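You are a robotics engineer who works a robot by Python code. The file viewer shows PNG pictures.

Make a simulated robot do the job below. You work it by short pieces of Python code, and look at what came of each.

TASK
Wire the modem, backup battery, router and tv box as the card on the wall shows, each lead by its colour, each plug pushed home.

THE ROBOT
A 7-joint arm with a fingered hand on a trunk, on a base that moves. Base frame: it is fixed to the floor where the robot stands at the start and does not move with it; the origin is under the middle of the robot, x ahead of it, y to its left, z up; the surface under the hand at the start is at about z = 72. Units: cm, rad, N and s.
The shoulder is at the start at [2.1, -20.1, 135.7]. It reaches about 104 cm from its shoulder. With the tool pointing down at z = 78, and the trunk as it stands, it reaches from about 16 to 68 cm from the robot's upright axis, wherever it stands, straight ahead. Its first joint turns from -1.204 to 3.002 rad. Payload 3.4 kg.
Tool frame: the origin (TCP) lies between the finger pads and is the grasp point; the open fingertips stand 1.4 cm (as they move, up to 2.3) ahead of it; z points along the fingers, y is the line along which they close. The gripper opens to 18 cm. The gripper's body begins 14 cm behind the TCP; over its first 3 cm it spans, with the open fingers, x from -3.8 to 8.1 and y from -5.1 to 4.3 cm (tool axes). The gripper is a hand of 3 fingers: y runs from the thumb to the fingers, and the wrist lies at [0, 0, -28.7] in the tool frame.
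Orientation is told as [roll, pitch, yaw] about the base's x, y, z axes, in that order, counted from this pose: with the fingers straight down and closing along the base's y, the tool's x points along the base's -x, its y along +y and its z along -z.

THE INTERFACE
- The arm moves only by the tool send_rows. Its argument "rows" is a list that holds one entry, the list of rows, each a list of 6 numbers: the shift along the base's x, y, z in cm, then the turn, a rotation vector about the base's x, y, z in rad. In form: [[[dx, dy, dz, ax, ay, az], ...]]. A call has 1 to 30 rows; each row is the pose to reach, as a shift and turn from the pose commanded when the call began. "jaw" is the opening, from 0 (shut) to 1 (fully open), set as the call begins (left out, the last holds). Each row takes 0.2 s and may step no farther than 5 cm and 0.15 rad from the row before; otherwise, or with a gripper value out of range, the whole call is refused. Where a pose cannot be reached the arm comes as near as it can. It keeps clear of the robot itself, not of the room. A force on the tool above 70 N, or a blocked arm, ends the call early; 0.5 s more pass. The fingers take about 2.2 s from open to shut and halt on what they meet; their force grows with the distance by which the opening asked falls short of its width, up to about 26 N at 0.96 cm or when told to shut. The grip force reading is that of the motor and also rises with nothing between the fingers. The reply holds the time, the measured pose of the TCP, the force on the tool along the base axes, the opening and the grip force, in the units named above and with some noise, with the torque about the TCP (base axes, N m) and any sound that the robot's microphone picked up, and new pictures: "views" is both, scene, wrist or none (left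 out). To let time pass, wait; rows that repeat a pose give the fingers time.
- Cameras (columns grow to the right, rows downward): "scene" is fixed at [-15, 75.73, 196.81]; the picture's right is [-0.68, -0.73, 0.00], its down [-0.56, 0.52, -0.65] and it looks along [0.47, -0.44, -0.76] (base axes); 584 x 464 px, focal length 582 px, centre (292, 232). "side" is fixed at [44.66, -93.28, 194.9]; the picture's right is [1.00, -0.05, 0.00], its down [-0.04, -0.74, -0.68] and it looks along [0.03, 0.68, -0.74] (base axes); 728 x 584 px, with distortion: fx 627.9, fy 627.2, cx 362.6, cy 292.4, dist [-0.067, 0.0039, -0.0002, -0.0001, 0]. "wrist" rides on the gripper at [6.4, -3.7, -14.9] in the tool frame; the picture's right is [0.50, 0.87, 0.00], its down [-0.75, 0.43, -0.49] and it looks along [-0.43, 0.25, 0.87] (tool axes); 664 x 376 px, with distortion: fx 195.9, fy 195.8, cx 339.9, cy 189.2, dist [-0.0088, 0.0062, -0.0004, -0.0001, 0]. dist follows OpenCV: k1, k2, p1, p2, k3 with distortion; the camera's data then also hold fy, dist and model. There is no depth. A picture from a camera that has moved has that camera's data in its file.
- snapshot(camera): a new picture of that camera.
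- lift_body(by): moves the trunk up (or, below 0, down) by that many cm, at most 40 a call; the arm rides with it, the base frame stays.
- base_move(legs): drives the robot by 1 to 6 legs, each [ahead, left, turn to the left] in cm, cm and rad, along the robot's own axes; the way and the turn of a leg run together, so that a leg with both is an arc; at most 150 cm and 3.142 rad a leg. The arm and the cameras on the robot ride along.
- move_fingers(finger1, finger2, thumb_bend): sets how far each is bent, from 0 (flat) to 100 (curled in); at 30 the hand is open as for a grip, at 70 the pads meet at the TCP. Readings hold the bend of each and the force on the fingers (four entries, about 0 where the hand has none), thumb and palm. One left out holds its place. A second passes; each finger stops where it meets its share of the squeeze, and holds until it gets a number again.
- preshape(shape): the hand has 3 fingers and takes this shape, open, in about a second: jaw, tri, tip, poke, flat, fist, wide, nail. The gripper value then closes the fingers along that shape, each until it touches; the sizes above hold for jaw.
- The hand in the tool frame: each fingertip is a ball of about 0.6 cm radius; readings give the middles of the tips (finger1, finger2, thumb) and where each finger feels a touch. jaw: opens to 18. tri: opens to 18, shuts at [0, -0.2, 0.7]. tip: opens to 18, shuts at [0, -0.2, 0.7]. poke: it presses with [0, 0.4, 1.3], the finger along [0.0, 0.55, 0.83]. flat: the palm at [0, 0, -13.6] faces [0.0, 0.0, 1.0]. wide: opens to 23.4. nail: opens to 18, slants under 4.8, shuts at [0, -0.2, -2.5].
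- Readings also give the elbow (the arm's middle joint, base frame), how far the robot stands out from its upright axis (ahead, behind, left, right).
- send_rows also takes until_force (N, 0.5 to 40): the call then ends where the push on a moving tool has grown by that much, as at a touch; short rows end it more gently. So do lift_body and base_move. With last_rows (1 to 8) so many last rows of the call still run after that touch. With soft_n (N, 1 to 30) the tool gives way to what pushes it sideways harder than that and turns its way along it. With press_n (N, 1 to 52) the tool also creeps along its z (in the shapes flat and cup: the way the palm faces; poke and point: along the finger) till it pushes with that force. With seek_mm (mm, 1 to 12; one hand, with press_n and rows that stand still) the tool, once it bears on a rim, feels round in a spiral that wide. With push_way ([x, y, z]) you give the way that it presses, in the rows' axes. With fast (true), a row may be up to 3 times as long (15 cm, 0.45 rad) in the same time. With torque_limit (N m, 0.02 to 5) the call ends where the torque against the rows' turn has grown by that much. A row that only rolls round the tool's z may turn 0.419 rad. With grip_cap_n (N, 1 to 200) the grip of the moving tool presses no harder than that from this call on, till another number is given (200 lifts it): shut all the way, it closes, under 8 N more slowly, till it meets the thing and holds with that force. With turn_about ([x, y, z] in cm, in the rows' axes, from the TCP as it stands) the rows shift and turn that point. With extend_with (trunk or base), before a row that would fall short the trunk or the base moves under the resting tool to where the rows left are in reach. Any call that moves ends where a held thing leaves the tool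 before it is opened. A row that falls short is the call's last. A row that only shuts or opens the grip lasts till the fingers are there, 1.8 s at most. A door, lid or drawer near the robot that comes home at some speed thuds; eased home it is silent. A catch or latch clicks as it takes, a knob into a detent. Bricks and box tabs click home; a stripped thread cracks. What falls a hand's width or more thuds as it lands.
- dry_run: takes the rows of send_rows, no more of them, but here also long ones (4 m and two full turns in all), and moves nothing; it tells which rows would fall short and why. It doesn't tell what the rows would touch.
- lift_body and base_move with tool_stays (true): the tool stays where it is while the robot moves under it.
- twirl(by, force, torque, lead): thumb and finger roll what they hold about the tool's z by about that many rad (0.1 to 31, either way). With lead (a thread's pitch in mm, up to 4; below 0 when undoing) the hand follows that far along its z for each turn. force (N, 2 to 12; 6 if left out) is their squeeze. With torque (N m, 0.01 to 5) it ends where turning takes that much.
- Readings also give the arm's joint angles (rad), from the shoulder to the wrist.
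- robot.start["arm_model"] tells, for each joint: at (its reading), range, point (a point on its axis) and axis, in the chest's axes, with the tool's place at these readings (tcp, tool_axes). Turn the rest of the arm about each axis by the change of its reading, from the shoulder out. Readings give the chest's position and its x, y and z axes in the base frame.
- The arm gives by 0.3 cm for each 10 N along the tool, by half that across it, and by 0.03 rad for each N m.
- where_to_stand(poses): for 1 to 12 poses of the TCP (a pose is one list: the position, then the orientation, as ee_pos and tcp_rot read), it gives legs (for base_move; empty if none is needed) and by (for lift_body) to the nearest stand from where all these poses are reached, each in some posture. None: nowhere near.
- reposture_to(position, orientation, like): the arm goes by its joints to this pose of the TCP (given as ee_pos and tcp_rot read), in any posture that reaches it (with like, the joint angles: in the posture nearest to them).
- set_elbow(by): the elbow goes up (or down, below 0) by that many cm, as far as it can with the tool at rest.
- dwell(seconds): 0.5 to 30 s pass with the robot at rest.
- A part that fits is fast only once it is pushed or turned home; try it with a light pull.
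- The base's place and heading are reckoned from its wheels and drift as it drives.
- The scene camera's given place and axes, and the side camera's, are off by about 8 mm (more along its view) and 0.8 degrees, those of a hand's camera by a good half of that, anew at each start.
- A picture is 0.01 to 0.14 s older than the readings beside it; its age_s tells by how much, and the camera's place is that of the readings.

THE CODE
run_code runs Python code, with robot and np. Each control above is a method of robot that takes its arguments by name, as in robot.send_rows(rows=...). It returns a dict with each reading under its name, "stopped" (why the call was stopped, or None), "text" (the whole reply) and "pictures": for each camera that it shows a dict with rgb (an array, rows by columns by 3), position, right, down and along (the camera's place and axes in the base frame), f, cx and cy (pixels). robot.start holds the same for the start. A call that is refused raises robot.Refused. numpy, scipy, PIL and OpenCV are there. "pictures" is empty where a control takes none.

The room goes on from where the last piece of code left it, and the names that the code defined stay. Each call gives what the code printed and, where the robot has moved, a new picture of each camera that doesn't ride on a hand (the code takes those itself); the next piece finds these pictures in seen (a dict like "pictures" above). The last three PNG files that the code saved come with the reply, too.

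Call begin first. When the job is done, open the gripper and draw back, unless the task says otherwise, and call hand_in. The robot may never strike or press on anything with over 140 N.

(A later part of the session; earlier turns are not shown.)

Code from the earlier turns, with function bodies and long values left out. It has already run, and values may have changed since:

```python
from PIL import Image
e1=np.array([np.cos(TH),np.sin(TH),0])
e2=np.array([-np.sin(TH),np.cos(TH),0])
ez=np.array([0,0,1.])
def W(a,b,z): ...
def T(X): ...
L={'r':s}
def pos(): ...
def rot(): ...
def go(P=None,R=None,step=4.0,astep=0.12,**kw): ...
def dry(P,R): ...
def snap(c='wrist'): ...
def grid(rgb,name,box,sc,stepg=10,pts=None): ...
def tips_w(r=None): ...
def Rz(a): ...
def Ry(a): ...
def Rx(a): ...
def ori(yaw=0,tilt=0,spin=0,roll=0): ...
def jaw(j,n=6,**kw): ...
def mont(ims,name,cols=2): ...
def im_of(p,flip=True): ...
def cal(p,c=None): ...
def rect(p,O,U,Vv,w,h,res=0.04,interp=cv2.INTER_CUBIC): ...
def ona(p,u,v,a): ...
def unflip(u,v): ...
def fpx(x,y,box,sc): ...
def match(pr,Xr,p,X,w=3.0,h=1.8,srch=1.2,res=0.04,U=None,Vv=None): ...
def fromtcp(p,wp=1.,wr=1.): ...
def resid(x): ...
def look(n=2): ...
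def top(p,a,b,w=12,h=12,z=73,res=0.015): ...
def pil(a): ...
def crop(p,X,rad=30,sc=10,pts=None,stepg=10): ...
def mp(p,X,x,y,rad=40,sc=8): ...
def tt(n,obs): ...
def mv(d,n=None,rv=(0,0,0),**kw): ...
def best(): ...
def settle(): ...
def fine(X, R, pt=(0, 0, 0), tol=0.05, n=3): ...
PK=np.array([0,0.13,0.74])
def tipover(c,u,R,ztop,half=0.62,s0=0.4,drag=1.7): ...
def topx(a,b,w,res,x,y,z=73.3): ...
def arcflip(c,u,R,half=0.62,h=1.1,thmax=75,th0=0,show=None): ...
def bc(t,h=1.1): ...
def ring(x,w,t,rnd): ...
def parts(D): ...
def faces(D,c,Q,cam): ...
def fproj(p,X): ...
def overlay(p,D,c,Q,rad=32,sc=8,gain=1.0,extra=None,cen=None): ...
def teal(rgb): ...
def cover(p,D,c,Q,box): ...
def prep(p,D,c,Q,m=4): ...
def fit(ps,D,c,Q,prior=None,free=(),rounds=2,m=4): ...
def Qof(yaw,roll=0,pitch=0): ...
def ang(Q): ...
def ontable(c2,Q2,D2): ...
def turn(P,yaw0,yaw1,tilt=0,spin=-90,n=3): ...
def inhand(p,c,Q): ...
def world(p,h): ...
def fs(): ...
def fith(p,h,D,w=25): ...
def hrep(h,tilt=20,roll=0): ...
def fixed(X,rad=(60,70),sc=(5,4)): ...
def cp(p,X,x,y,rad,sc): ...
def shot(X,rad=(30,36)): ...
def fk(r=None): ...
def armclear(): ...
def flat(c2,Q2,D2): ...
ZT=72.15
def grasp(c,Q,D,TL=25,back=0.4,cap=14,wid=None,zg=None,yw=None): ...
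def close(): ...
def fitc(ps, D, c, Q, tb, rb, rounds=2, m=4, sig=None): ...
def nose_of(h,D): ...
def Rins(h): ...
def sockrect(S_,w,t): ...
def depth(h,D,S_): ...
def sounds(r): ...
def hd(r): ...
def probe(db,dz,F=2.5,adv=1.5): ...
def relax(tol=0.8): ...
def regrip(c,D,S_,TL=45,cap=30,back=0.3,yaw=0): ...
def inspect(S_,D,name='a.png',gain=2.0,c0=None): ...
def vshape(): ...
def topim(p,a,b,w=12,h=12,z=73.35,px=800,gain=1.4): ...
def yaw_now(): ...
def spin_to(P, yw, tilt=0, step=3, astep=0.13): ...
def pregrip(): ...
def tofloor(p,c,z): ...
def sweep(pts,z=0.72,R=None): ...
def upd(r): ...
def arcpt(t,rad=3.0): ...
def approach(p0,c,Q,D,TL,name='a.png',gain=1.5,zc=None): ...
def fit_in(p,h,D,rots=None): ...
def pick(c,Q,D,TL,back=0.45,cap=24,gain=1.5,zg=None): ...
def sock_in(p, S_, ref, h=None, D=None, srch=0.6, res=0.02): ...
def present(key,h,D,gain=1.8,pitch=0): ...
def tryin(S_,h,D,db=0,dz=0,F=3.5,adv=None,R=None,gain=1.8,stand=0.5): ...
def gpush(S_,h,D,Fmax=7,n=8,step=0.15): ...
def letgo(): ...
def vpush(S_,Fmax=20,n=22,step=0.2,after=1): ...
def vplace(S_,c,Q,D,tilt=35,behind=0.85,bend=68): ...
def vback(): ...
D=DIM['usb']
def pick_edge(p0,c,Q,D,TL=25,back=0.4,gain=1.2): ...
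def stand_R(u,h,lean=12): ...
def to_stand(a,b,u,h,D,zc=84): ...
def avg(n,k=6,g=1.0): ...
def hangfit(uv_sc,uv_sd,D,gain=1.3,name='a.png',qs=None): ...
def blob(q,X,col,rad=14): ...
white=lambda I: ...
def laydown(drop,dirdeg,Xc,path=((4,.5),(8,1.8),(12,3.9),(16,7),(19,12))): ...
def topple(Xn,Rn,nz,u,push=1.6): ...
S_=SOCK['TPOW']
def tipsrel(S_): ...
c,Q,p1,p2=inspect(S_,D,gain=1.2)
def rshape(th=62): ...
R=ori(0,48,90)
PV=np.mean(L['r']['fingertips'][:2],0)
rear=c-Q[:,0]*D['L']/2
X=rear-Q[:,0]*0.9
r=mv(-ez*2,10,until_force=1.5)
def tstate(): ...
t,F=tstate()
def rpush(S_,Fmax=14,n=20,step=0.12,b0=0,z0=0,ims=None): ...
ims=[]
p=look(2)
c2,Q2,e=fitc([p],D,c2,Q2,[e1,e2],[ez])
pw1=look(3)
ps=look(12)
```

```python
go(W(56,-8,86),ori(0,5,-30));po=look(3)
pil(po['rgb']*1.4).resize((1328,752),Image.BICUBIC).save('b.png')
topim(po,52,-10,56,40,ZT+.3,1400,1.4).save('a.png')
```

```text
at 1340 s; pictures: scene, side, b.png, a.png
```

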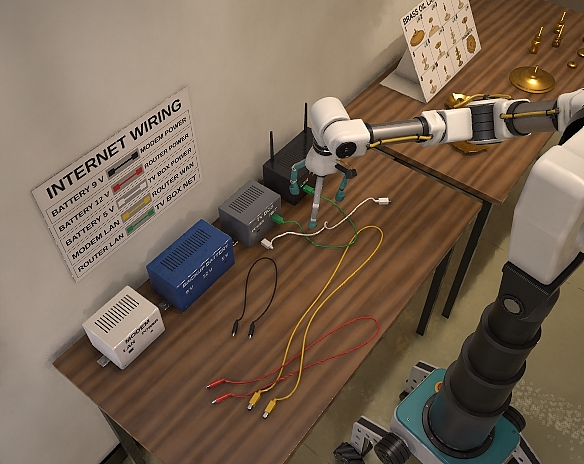

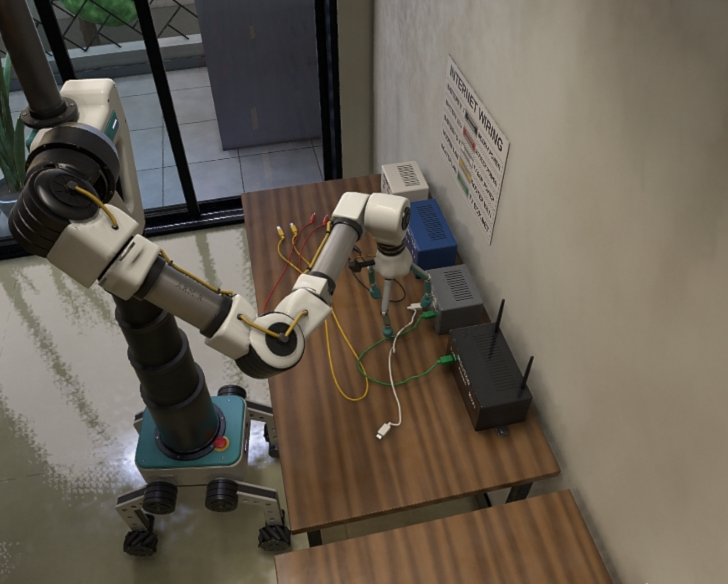

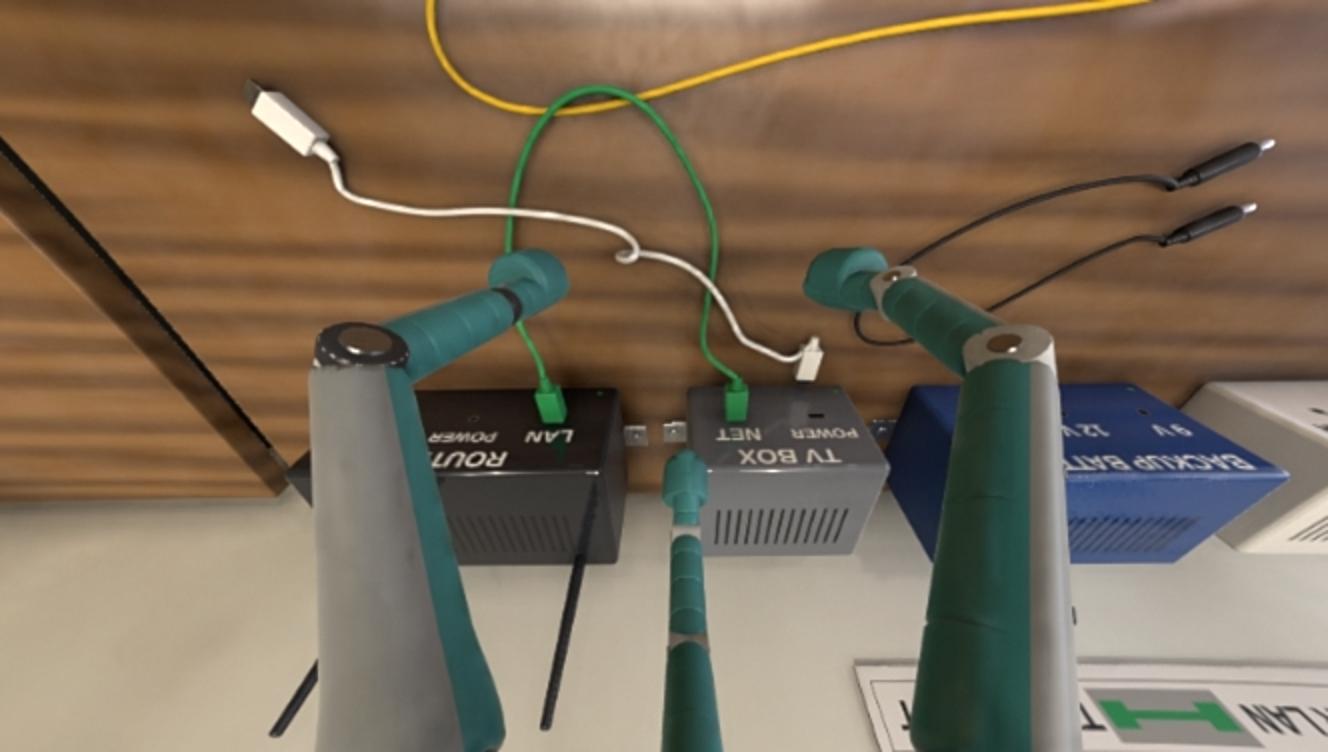

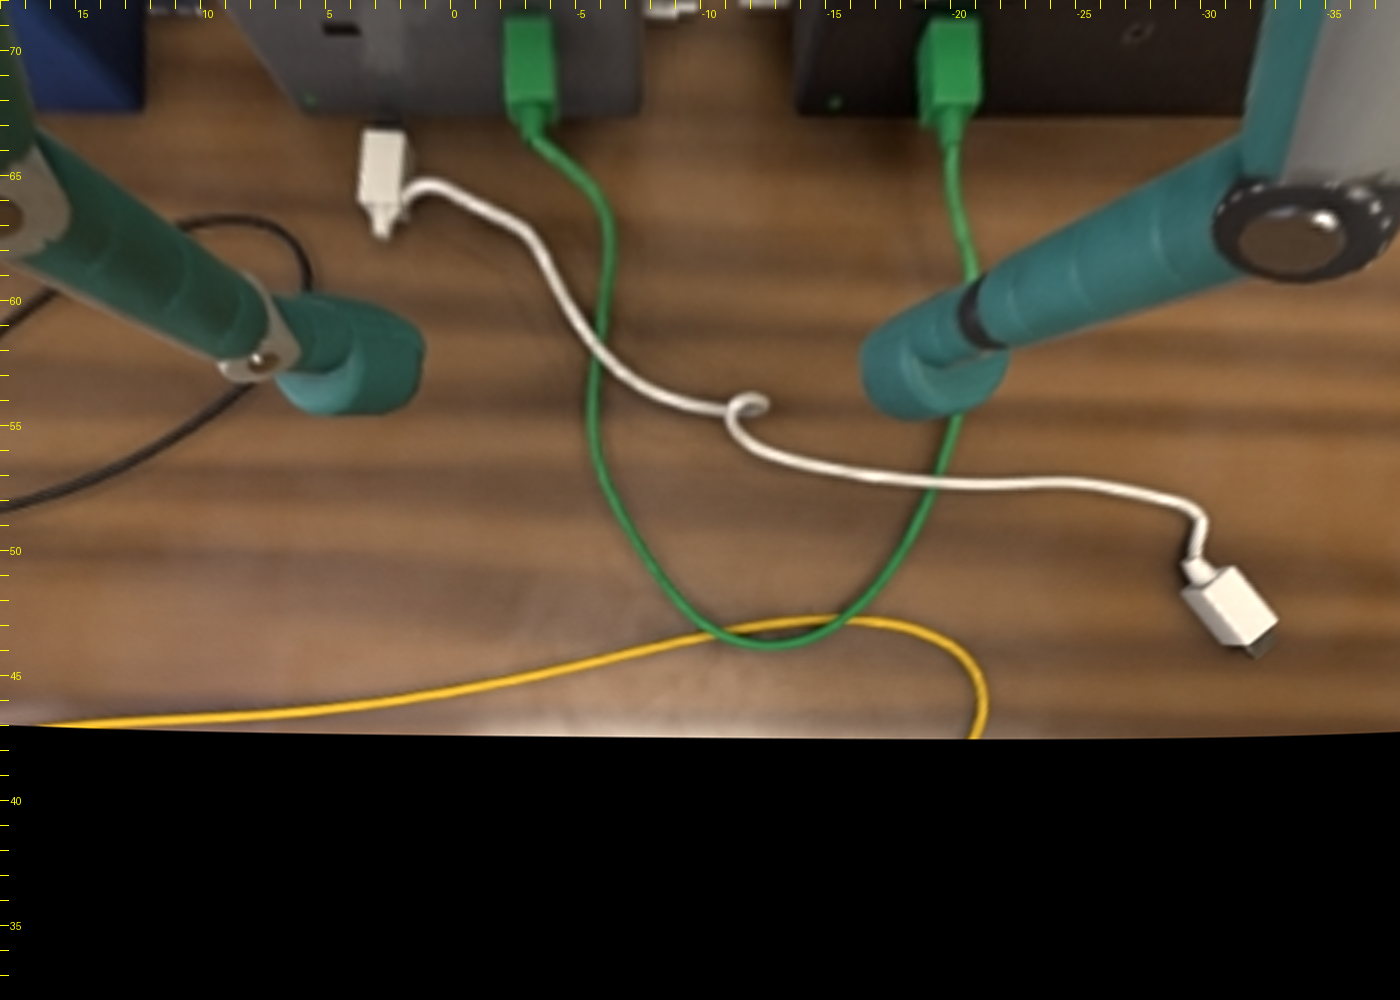

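```python
upd(robot.preshape(shape='poke'));settle();fs()
go(W(57,0,84),ori(0,20,30));R=ori(0,28,90);go(W(60,0.3,79)-R@PK,R,step=2);armclear();p=look(2)
mont([crop(p,pos(),100,3)]+fixed(pos()+ez*3,(50,60),(6,5)),'a.png',3)
```

```text
ff [0.0, 0.0, 0.1] gf 0.1 tips [[1.31, 0.88, -4.6], [-1.27, 0.81, -4.58], [-0.02, -0.02, 0.72]] touch None F [ 0.031 -0.056 -0.22 ]
arm clear: table 24.2 wall 31.5 elbow [ 31.309 -29.989 117.693]
at 1348 s; pictures: scene, side, a.png
```

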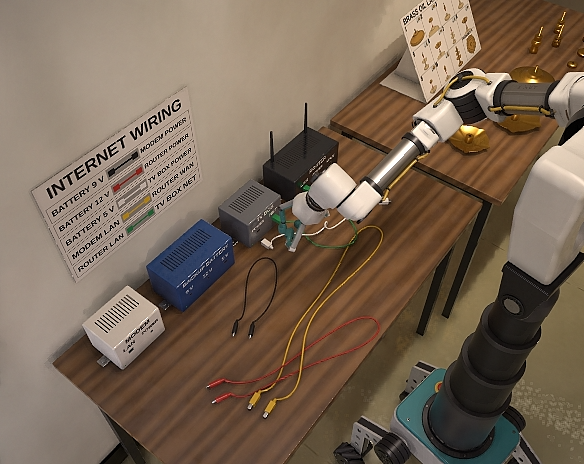

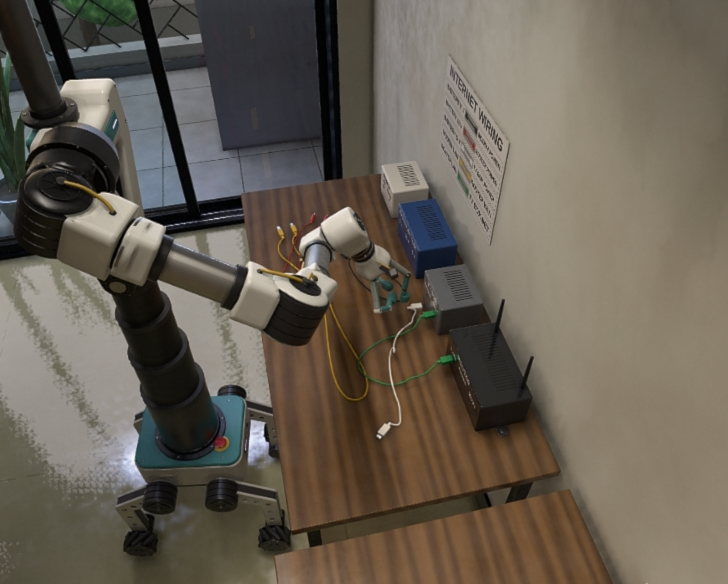

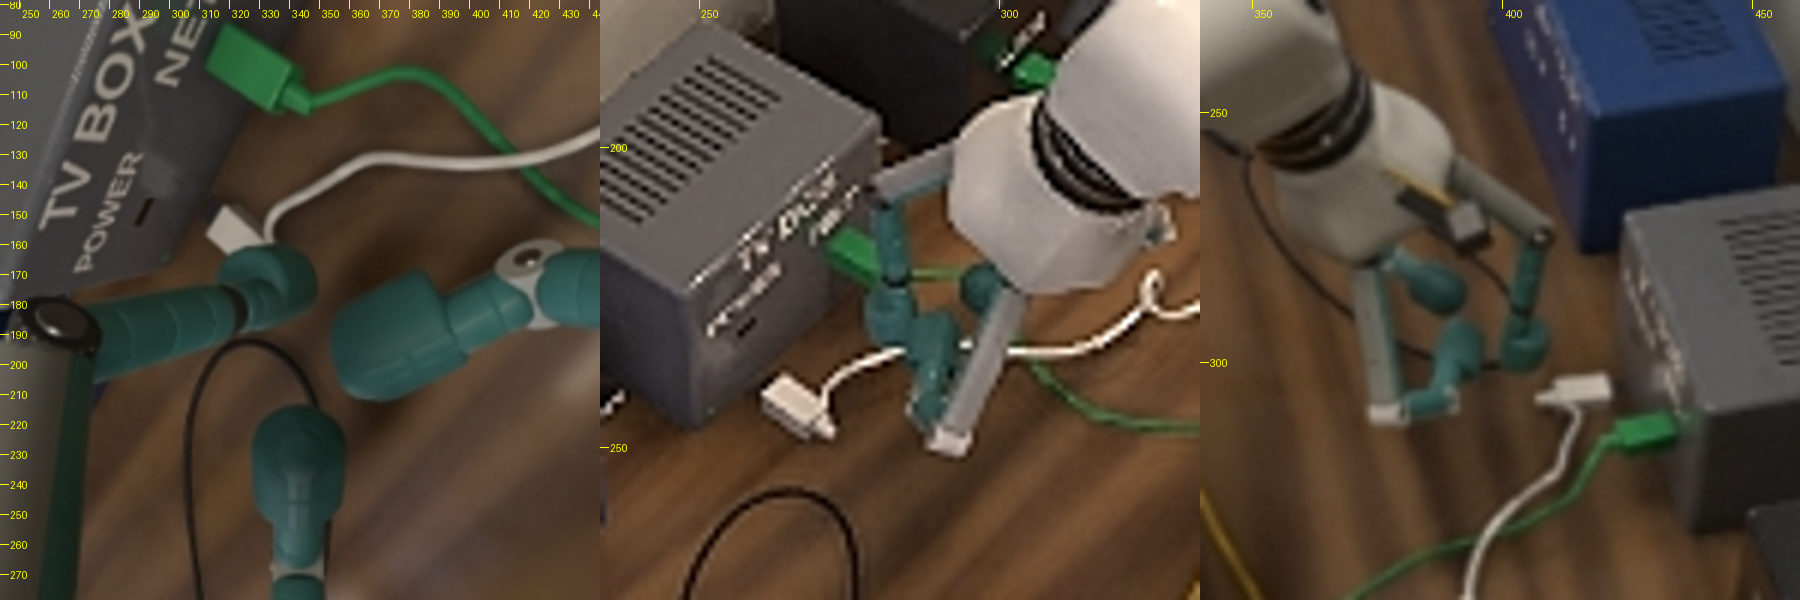

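```python
R=ori(0,33,90);PKt=np.array(L['r']['fingertips'][2])
X=W(65.6,-0.1,ZT+0.72);go(X+ez*2.5-R@PKt,R,step=1,until_force=2);fine(X+ez*1.5,R,PKt,n=1);r=mv(-ez*1.5,8,until_force=1.5);print(r['stopped']);fs()
ims=[crop(look(1),X,60,5)]
for k in range(3):
    r=mv(W(-3.2,0.1,0),6,until_force=3);ims+=shot(W(62,1,ZT))[1:]
mv(ez*5,4);upd(robot.preshape(shape='jaw'));upd(robot.move_fingers(finger1=45,finger2=45,thumb_bend=45));go(W(55,0,82),ori(0,10,30));go(W(57,2,79),ori(0,5,-30));pw1=look(3)
mont(ims,'b.png',4);topim(pw1,58,1,18,18,ZT+1.2,800,1.3).save('a.png')
```

```text
None
ff [0.1, 0.0, 0.1] gf 0.0 tips [[1.31, 0.88, -4.6], [-1.27, 0.81, -4.58], [-0.02, -0.02, 0.72]] touch None F [-0.047  0.313  1.   ]
at 1370 s; pictures: scene, side, a.png
```

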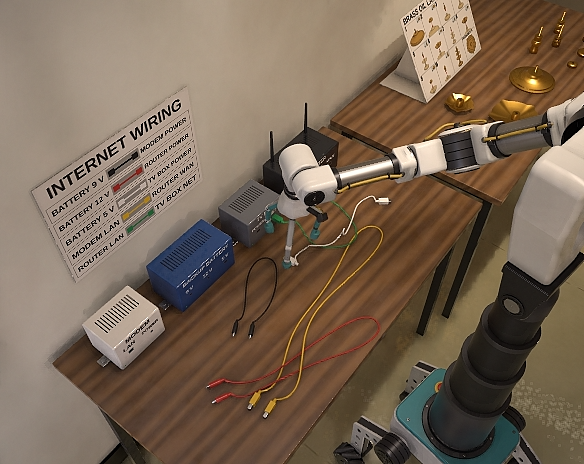

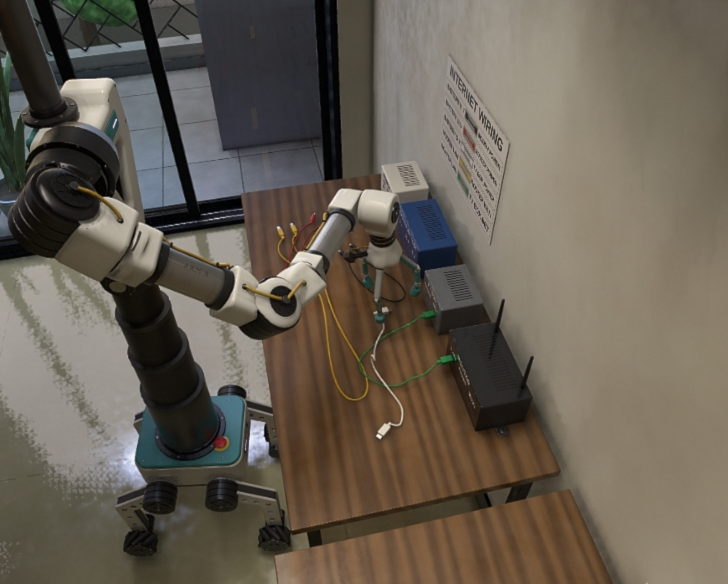

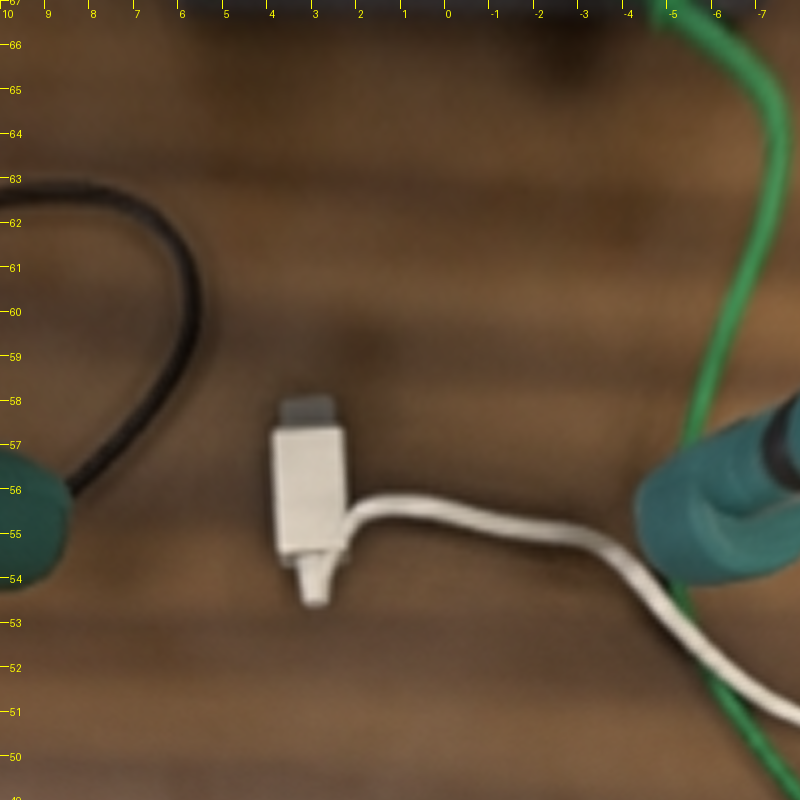

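```python
def swing(J,a0,a1,r=3.9,R=None,z=0.72,n=12):
    upd(robot.preshape(shape='poke'));settle();PKt=np.array(L['r']['fingertips'][2])
    if R is None: R=rot()
    pt=lambda t:W(J[0]+r*np.cos(np.radians(t)),J[1]+r*np.sin(np.radians(t)),ZT+z)
    X=pt(a0);go(X+ez*3.5-R@PKt,R,step=2);fine(X+ez*1.5,R,PKt,n=1);rr=mv(-ez*1.5,8,until_force=1.5);print(rr['stopped'])
    rows=[list(map(float,np.r_[pt(t)-X,0,0,0])) for t in np.linspace(a0,a1,n+1)[1:]]
    upd(robot.send_rows(rows=[rows],until_force=3));settle();back=pt(a1-np.sign(a1-a0)*6)-pt(a1);mv(back+ez*.2,2);mv(ez*5,4)
go(W(56,1,80),ori(0,15,30));swing((53.4,2.9),-30,62,r=3.9,R=ori(0,25,90))
upd(robot.preshape(shape='jaw'));upd(robot.move_fingers(finger1=45,finger2=45,thumb_bend=45));go(W(54,5,79),ori(50,5,-30));pw1=look(3)
topim(pw1,55,4,16,16,ZT+1.2,800,1.3).save('a.png')
```

```text
None
at 1392 s; pictures: scene, side, a.png
```

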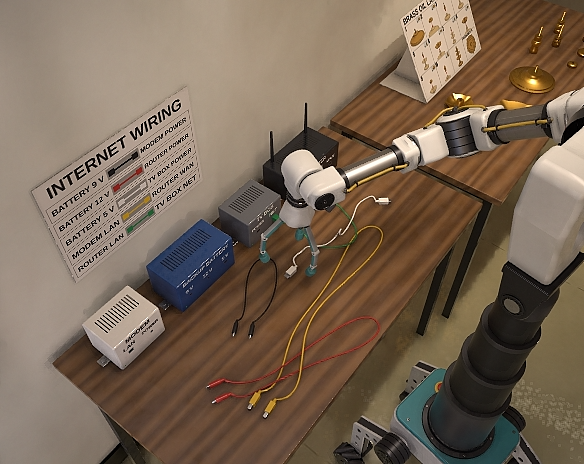

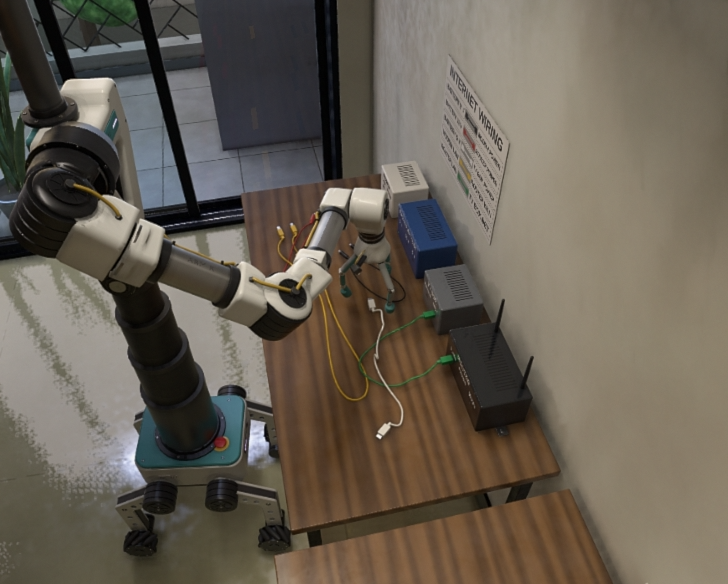

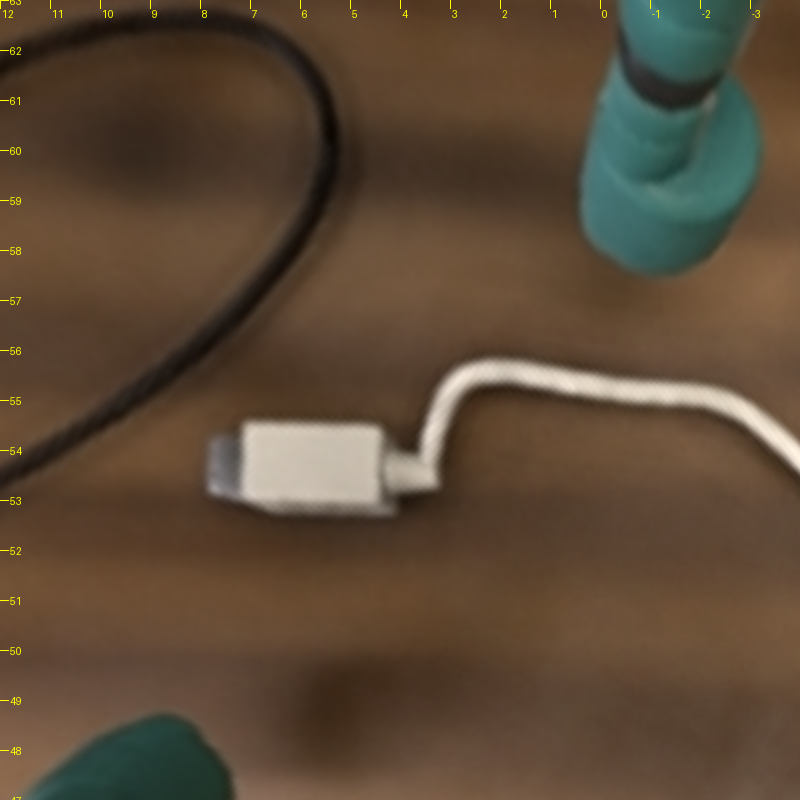

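```python
TL=24
c,Q,ims=approach(pw1,W(53.75,5.75,ZT+.6),Qof(90),D,TL,gain=1.2)
pa=grasp(c,Q,D,TL=TL,back=0.66,cap=34,zg=ZT+0.76)
c1,Q1,e=fitc([pa],D,c,Q,[e1,e2],[ez]);print('seen at',T(c1-c),ang(Q1))
pb=close();c2,Q2,e=fitc([pb],D,c1+pa['Rt'][:,1]*.25,Q1,[e1,e2],[ez]);h0=inhand(pb,c2,Q2);hrep(h0,TL)
mv([0,0,1.2],5);p=look();fs();h,e=fit_in(p,h0,D);hrep(h,TL)
mont(ims+[overlay(pb,D,c2,Q2,30,7,1.2),overlay(p,D,*world(p,h),30,7,1.2)],'a.png',4)
```

```text
turned 69 q7 -1.981
arm clear: table 25.7 wall 25.3 elbow [ 27.798 -30.786 112.992]
first [53.747  5.767 72.75 ] [88.797  0.     0.   ] near [53.811  5.791 72.75 ] [88.23  0.    0.  ] 12.9
at grasp [ 0.114 -0.049 -0.053]
ff [0.5, 0.0, 0.0] gf 1.3 tips [[0.92, 0.46, 0.62], [-0.75, 0.44, 0.83], [0.01, -3.08, 0.6]] touch [[1.02, 0.13, 1.33], None, None] F [-0.451 -0.024  0.39 ]
seen at [ 0.247 -0.046  0.   ] [90.583  0.     0.   ]
ff [8.9, 5.9, 0.0] gf 13.3 tips [[0.76, 0.21, 0.67], [-0.52, 0.54, 0.71], [-0.02, -1.89, 1.01]] touch [[0.73, -0.12, 0.97], [-0.52, -0.08, 0.7], [0.03, -1.49, 0.96]] F [-1.053 -0.224  3.67 ]
in hand c [-0.831 -1.137  1.417] yaw,pitch,roll [ 6.91  -0.272  0.24 ]
ff [6.6, 5.8, 0.0] gf 12.0 tips [[1.13, -0.13, 0.79], [-0.2, 0.48, 0.57], [0.04, -1.88, 0.98]] touch [[0.83, -0.16, 0.91], [-0.2, 0.0, 0.71], [0.03, -1.59, 0.85]] F [-0.003  0.041  0.18 ]
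in hand c [-0.8   -1.019  1.41 ] yaw,pitch,roll [15.605 -6.377  6.994]
at 1414 s; pictures: scene, side, a.png
```

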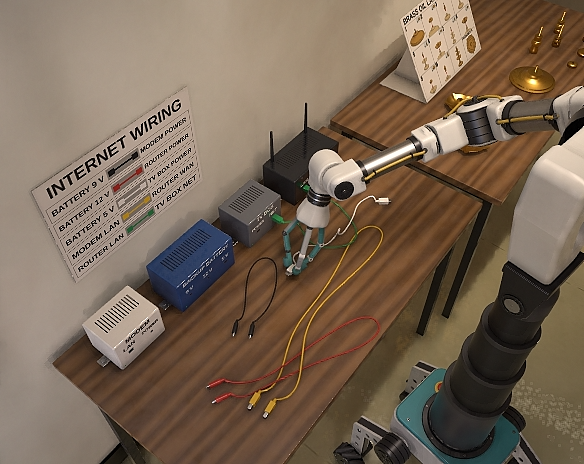

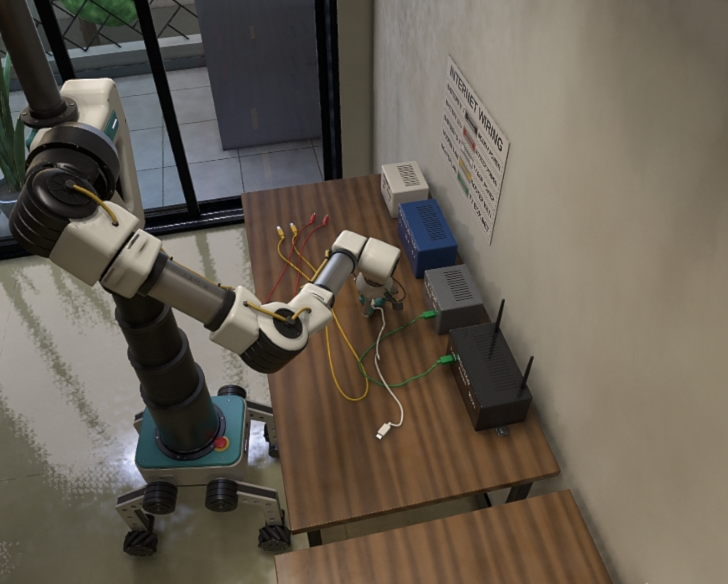

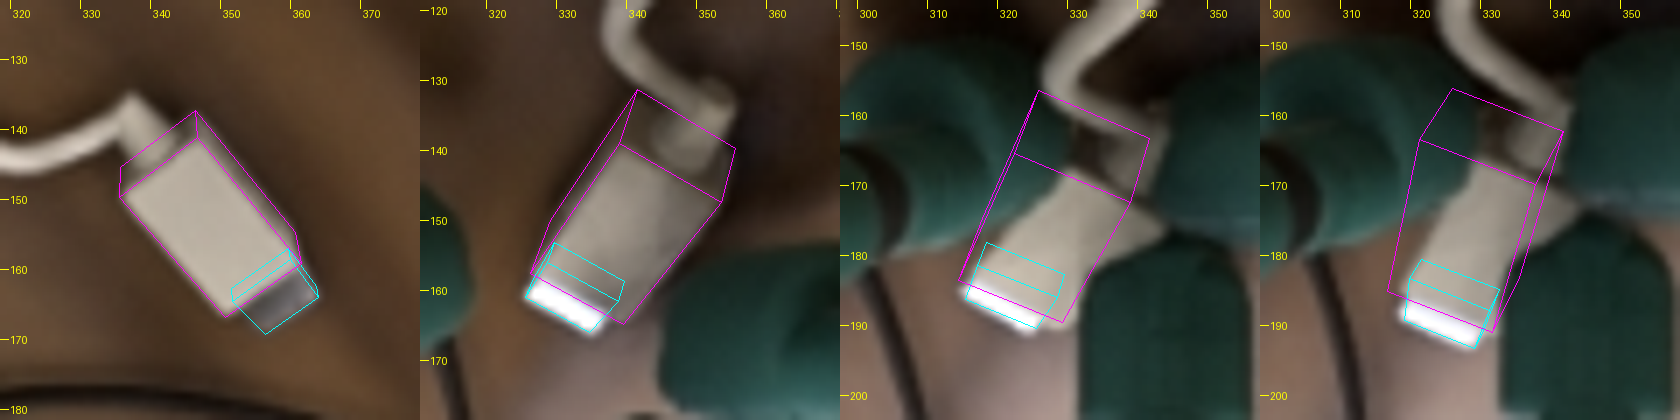

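```python
mv([0,0,3.5],5)
go(W(58,3,78),ori(45,TL,0),step=1.5,astep=.08);go(W(60,2.6,77.5),ori(0,TL,0),step=1.5,astep=.08);p=look(3);fs()
res=[]
for yw in (-5,3,10):
    hh=(np.array([-0.95,-0.95,1.42]),ori(0,TL,0).T@Qof(yw));hh,e=fit_in(p,hh,D,[ez]);res.append((e,hh));print(round(e,2),end=' ');hrep(hh,TL)
e,hL=min(res,key=lambda k:k[0]);h,e=fit_in(p,hL,D);print(e);hrep(h,TL)
mont([overlay(p,D,*world(p,hL),30,9,1.2),overlay(p,D,*world(p,h),30,9,1.2),crop(p,world(p,h)[0],30,9)]+fixed(world(p,h)[0],(25,30),(10,9)),'a.png',3)
```

```text
ff [6.9, 6.0, 0.0] gf 11.5 tips [[1.08, -0.09, 0.78], [-0.08, 0.38, 0.61], [0.04, -1.88, 0.98]] touch [[0.86, -0.33, 0.95], [-0.18, -0.02, 0.71], [-0.02, -1.6, 0.87]] F [-0.14 -0.28 -0.41]
12.54 in hand c [-0.877 -0.747  1.415] yaw,pitch,roll [ 9.17  -0.007 -0.02 ]
12.48 in hand c [-0.875 -0.762  1.419] yaw,pitch,roll [ 9.332 -0.003 -0.009]
12.48 in hand c [-0.876 -0.761  1.418] yaw,pitch,roll [9.428 0.    0.001]
8.1959162884059
in hand c [-0.788 -0.701  1.445] yaw,pitch,roll [ 6.169 -9.925  0.387]
at 1422 s; pictures: scene, side, a.png
```

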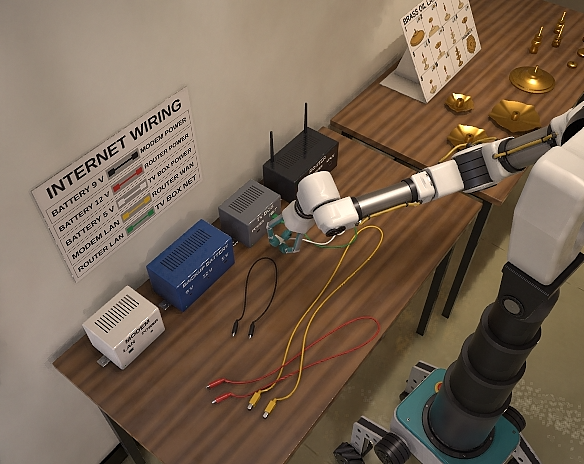

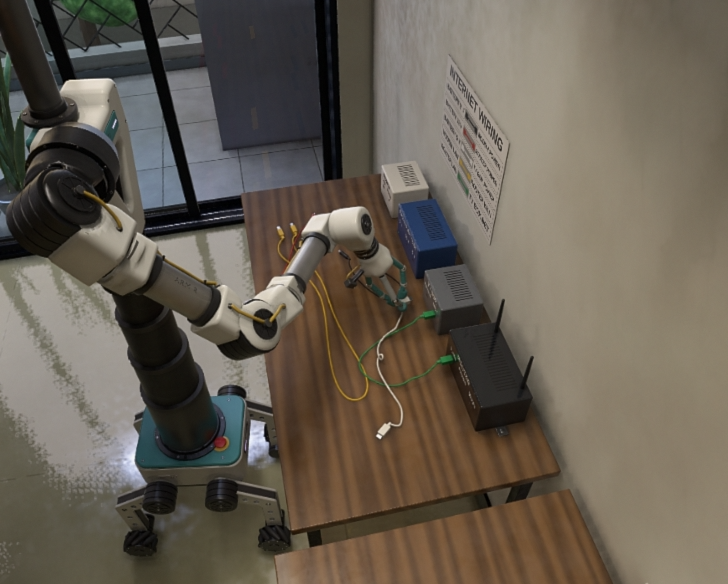

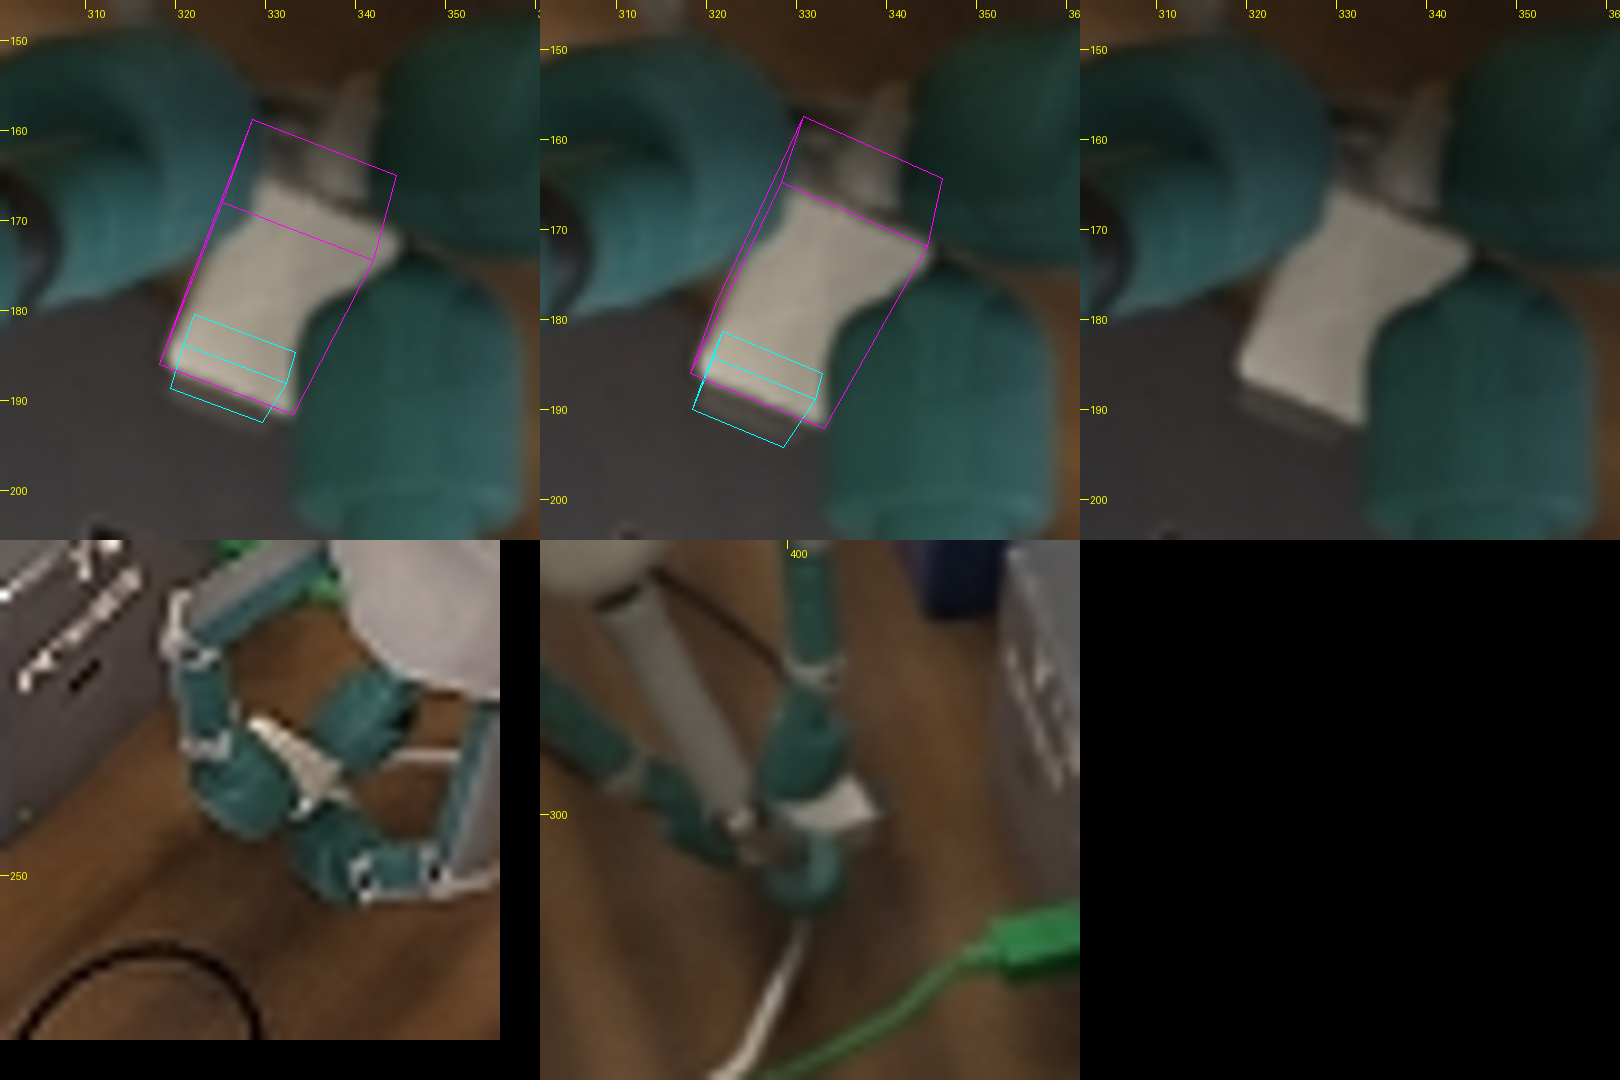

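```python
h,S2,ims=present('TPOW',h,D,gain=1.3,pitch=-4)
print('hand tilt',np.degrees(np.arcsin(T(rot()[:,2])[0])))
mont(ims+fixed(S2-e1*2,(25,30),(10,9)),'a.png',4)
```

```text
arm clear: table 25.2 wall 23.8 elbow [ 26.28  -17.834 108.527]
ff [6.9, 5.9, 0.0] gf 11.9 tips [[1.08, -0.09, 0.78], [-0.08, 0.38, 0.61], [0.04, -1.88, 0.98]] touch [[0.96, -0.34, 0.91], [-0.15, -0.06, 0.74], [0.0, -1.56, 0.91]] F [-0.162  0.18   0.24 ]
plug [ 2.703 13.841  1.249] nose [-1.537  0.165 -0.461] socket seen off by [0. 0. 0.] 0.97
hand tilt 17.892002252085813
at 1427 s; pictures: scene, side
```

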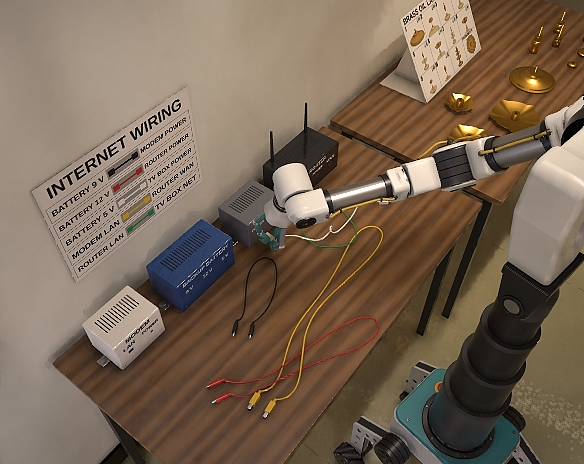

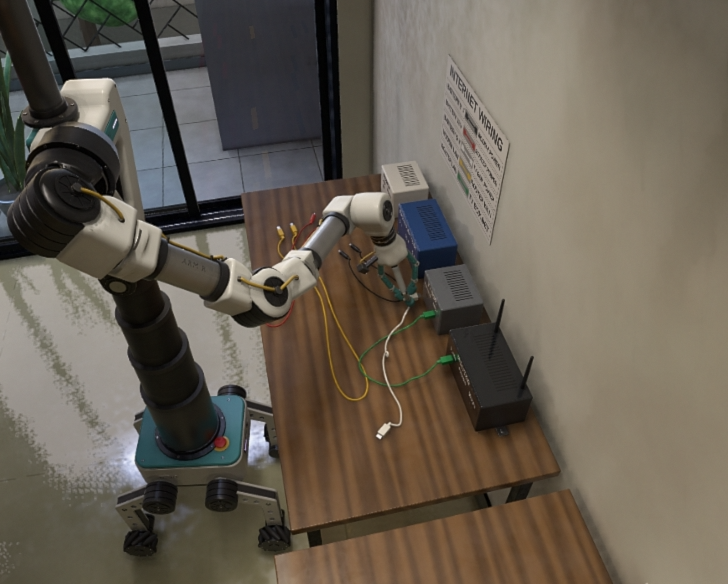

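```python
hP=(np.array([-0.788,-0.701,1.445]),ori(0,TL,0).T@Qof(6.17,0.39,-9.9))
p=look(6);ims=[]
for pt in (-10,-5,0,5,10):
    hh=(hP[0],p['Rt'].T@Qof(0,0,pt));hh,e=fit_in(p,hh,D,[ez,e1]);c,Q=world(p,hh);print(pt,round(e,2),ang(Q),hh[0],T(p['Pt']+p['Rt']@nose_of(hh,D)-S2))
    ims.append(overlay(p,D,c,Q,26,9,1.3,[sockrect(S2,D['nw']+.2,D['nt']+.2)],S2-e1*2.6))
mont(ims+[crop(dict(p,rgb=p['rgb']*1.6),S2-e1*2.6,26,9)],'a.png',3)
```

```text
-10 15.85 [  7.569 -11.672  29.724] [-0.849 -0.582  1.395] [-1.637  0.459  0.447]
-5 14.76 [ 2.061 -5.038  2.148] [-0.805 -0.692  1.436] [-1.623  0.143  0.139]
0 13.8 [ 4.605 -0.1    2.497] [-0.839 -0.716  1.426] [-1.594  0.216 -0.033]
5 12.65 [4.208 4.939 2.409] [-0.888 -0.707  1.403] [-1.561  0.206 -0.193]
10 10.43 [2.595 9.97  1.075] [-0.954 -0.743  1.381] [-1.53   0.1   -0.346]
at 1428 s; pictures: scene, side, a.png
```

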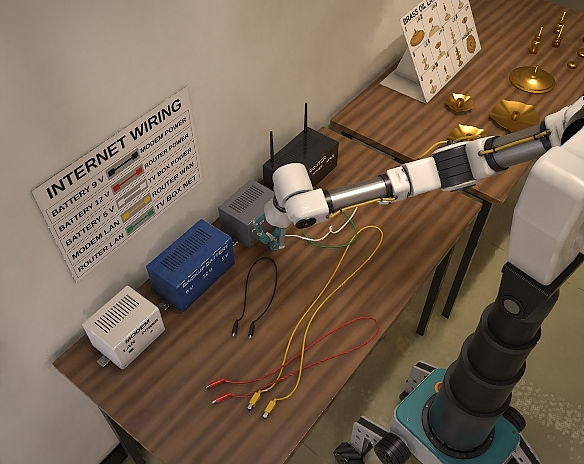

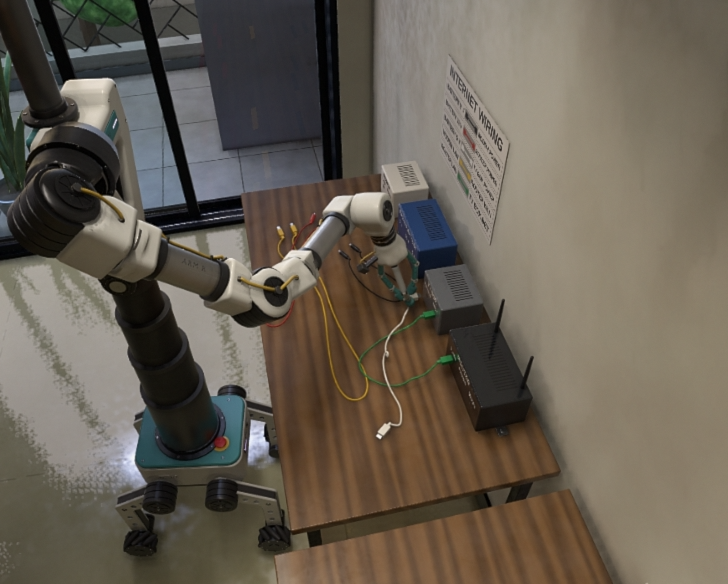

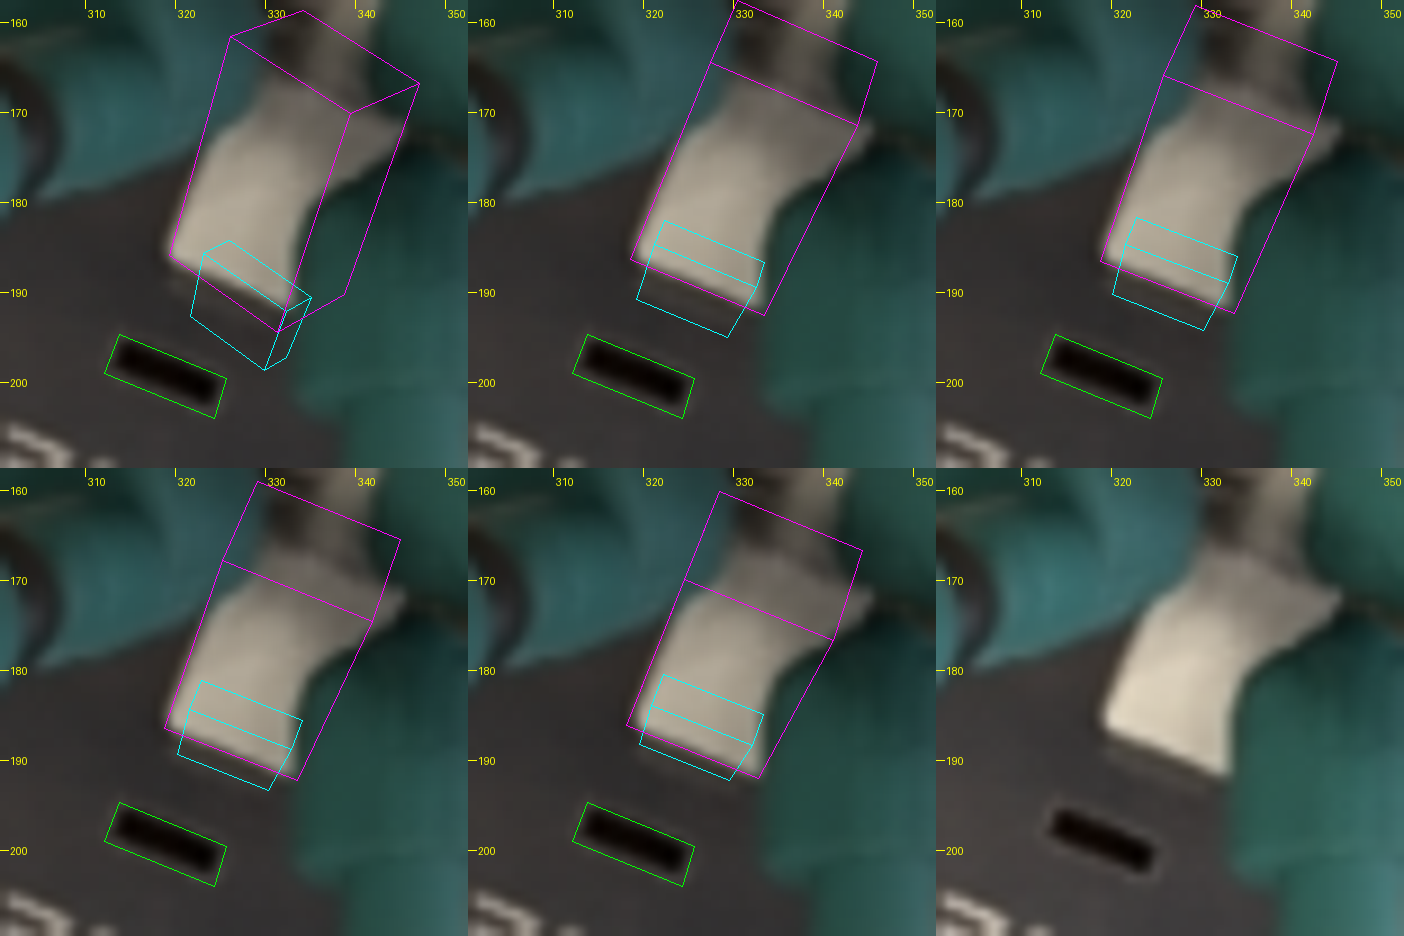

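```python
h=(np.array([-0.825,-0.70,1.43]),p['Rt'].T@Qof(1.5,1,-1.5))
R=Qof(0,0,-1)@h[1].T;print('hand tilt',np.degrees(np.arcsin(T(R[:,2])[0])))
d,im=tryin(S2,h,D,R=R,gain=1.5)
p=look(2);c,Q=world(p,h)
mont([im,overlay(p,D,c,Q,30,8,1.3,[sockrect(S2,D['nw']+.2,D['nt']+.2)],S2-e1*2)],'a.png')
```

```text
hand tilt 17.35184067364292
(0, 0) stopped nose [0.376 0.013 0.007] F [-0.304 -1.175 -0.59 ] [6.6, 5.4]
at 1437 s; pictures: scene, side, a.png
```

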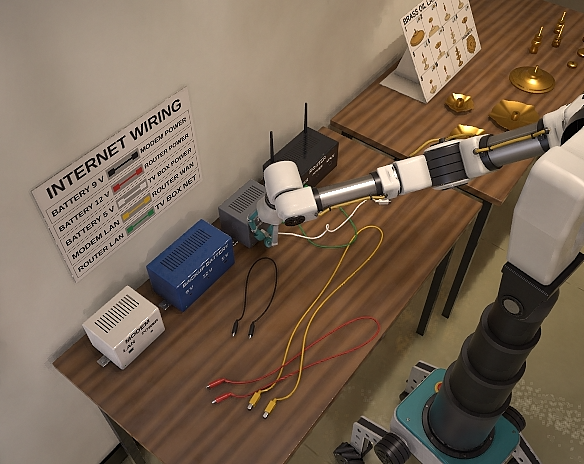

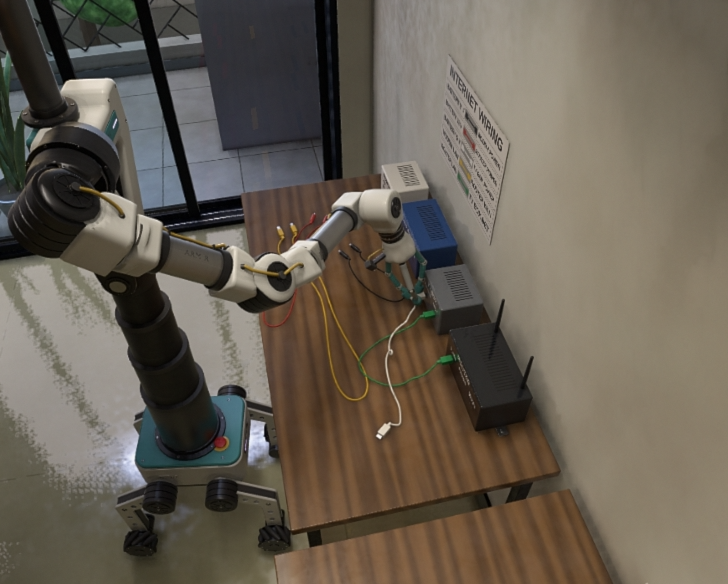

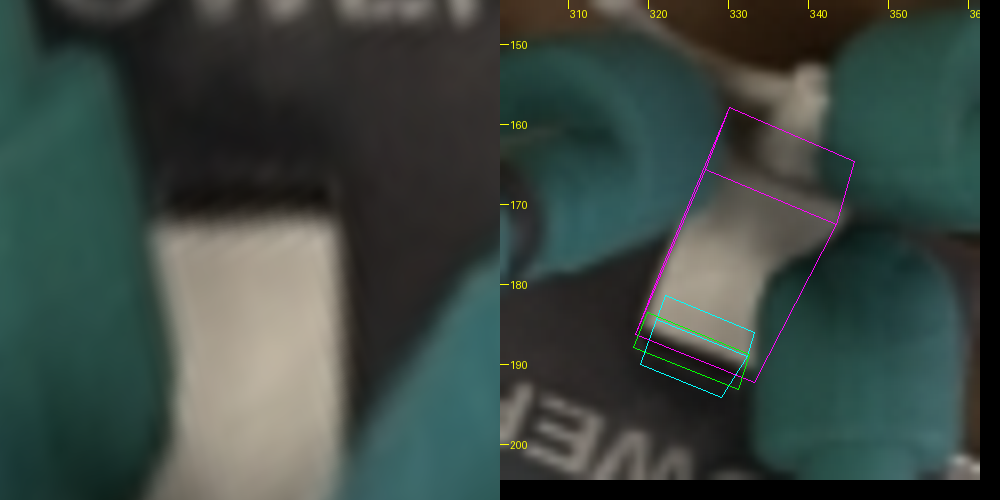

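```python
def gpush2(S_,h,D,Fmax=14,n=16,step=0.13,gain=1.5,every=2):
    F=np.zeros(3);L['heard']=None;ims=[]
    for k in range(n):
        corr=np.clip(F[1:]*0.03,-.06,.06)*(np.abs(F[1:])>0.6)
        r=mv(e1*step+e2*corr[0]+ez*corr[1],2);r=upd(robot.dwell(seconds=0.6));F=T(r['mean force'])
        print('nose',np.round(depth(h,D,S_),2),'F',np.round(F,1),'ff',r['finger forces'][:2],r['gripper_force'],'t2',(r.get('touch') or [0,0])[1],L['heard'])
        end=-F[0]>Fmax or L['heard'] or r['gripper_force']<3
        if k%every==every-1 or end:
            p=look(1);ims.append(overlay(p,D,*world(p,h),26,7,gain,[sockrect(S_,D['nw']+.2,D['nt']+.2)],S_-e1*2))
        if end: break
    return ims
ims=gpush2(S2,h,D,14)
mont(ims,'a.png',4)
```

```text
nose [ 0.41 -0.01  0.04] F [-2.  -1.4 -0.6] ff [7.4, 5.4] 12.2 t2 [-0.13, 0.01, 0.57] None
nose [ 0.5  -0.09  0.01] F [-4.7 -1.2 -0.2] ff [8.0, 5.1] 12.0 t2 [-0.01, 0.01, 0.6] None
nose [ 0.55 -0.09 -0.01] F [-6.3 -1.  -0.6] ff [8.3, 5.4] 13.0 t2 [0.04, 0.03, 0.6] None
nose [ 0.19  0.39 -0.17] F [-20.4   0.   -1.2] ff [8.4, 25.4] 19.2 t2 [-3.99, 2.35, -2.79] None
at 1444 s; pictures: scene, side, a.png
```

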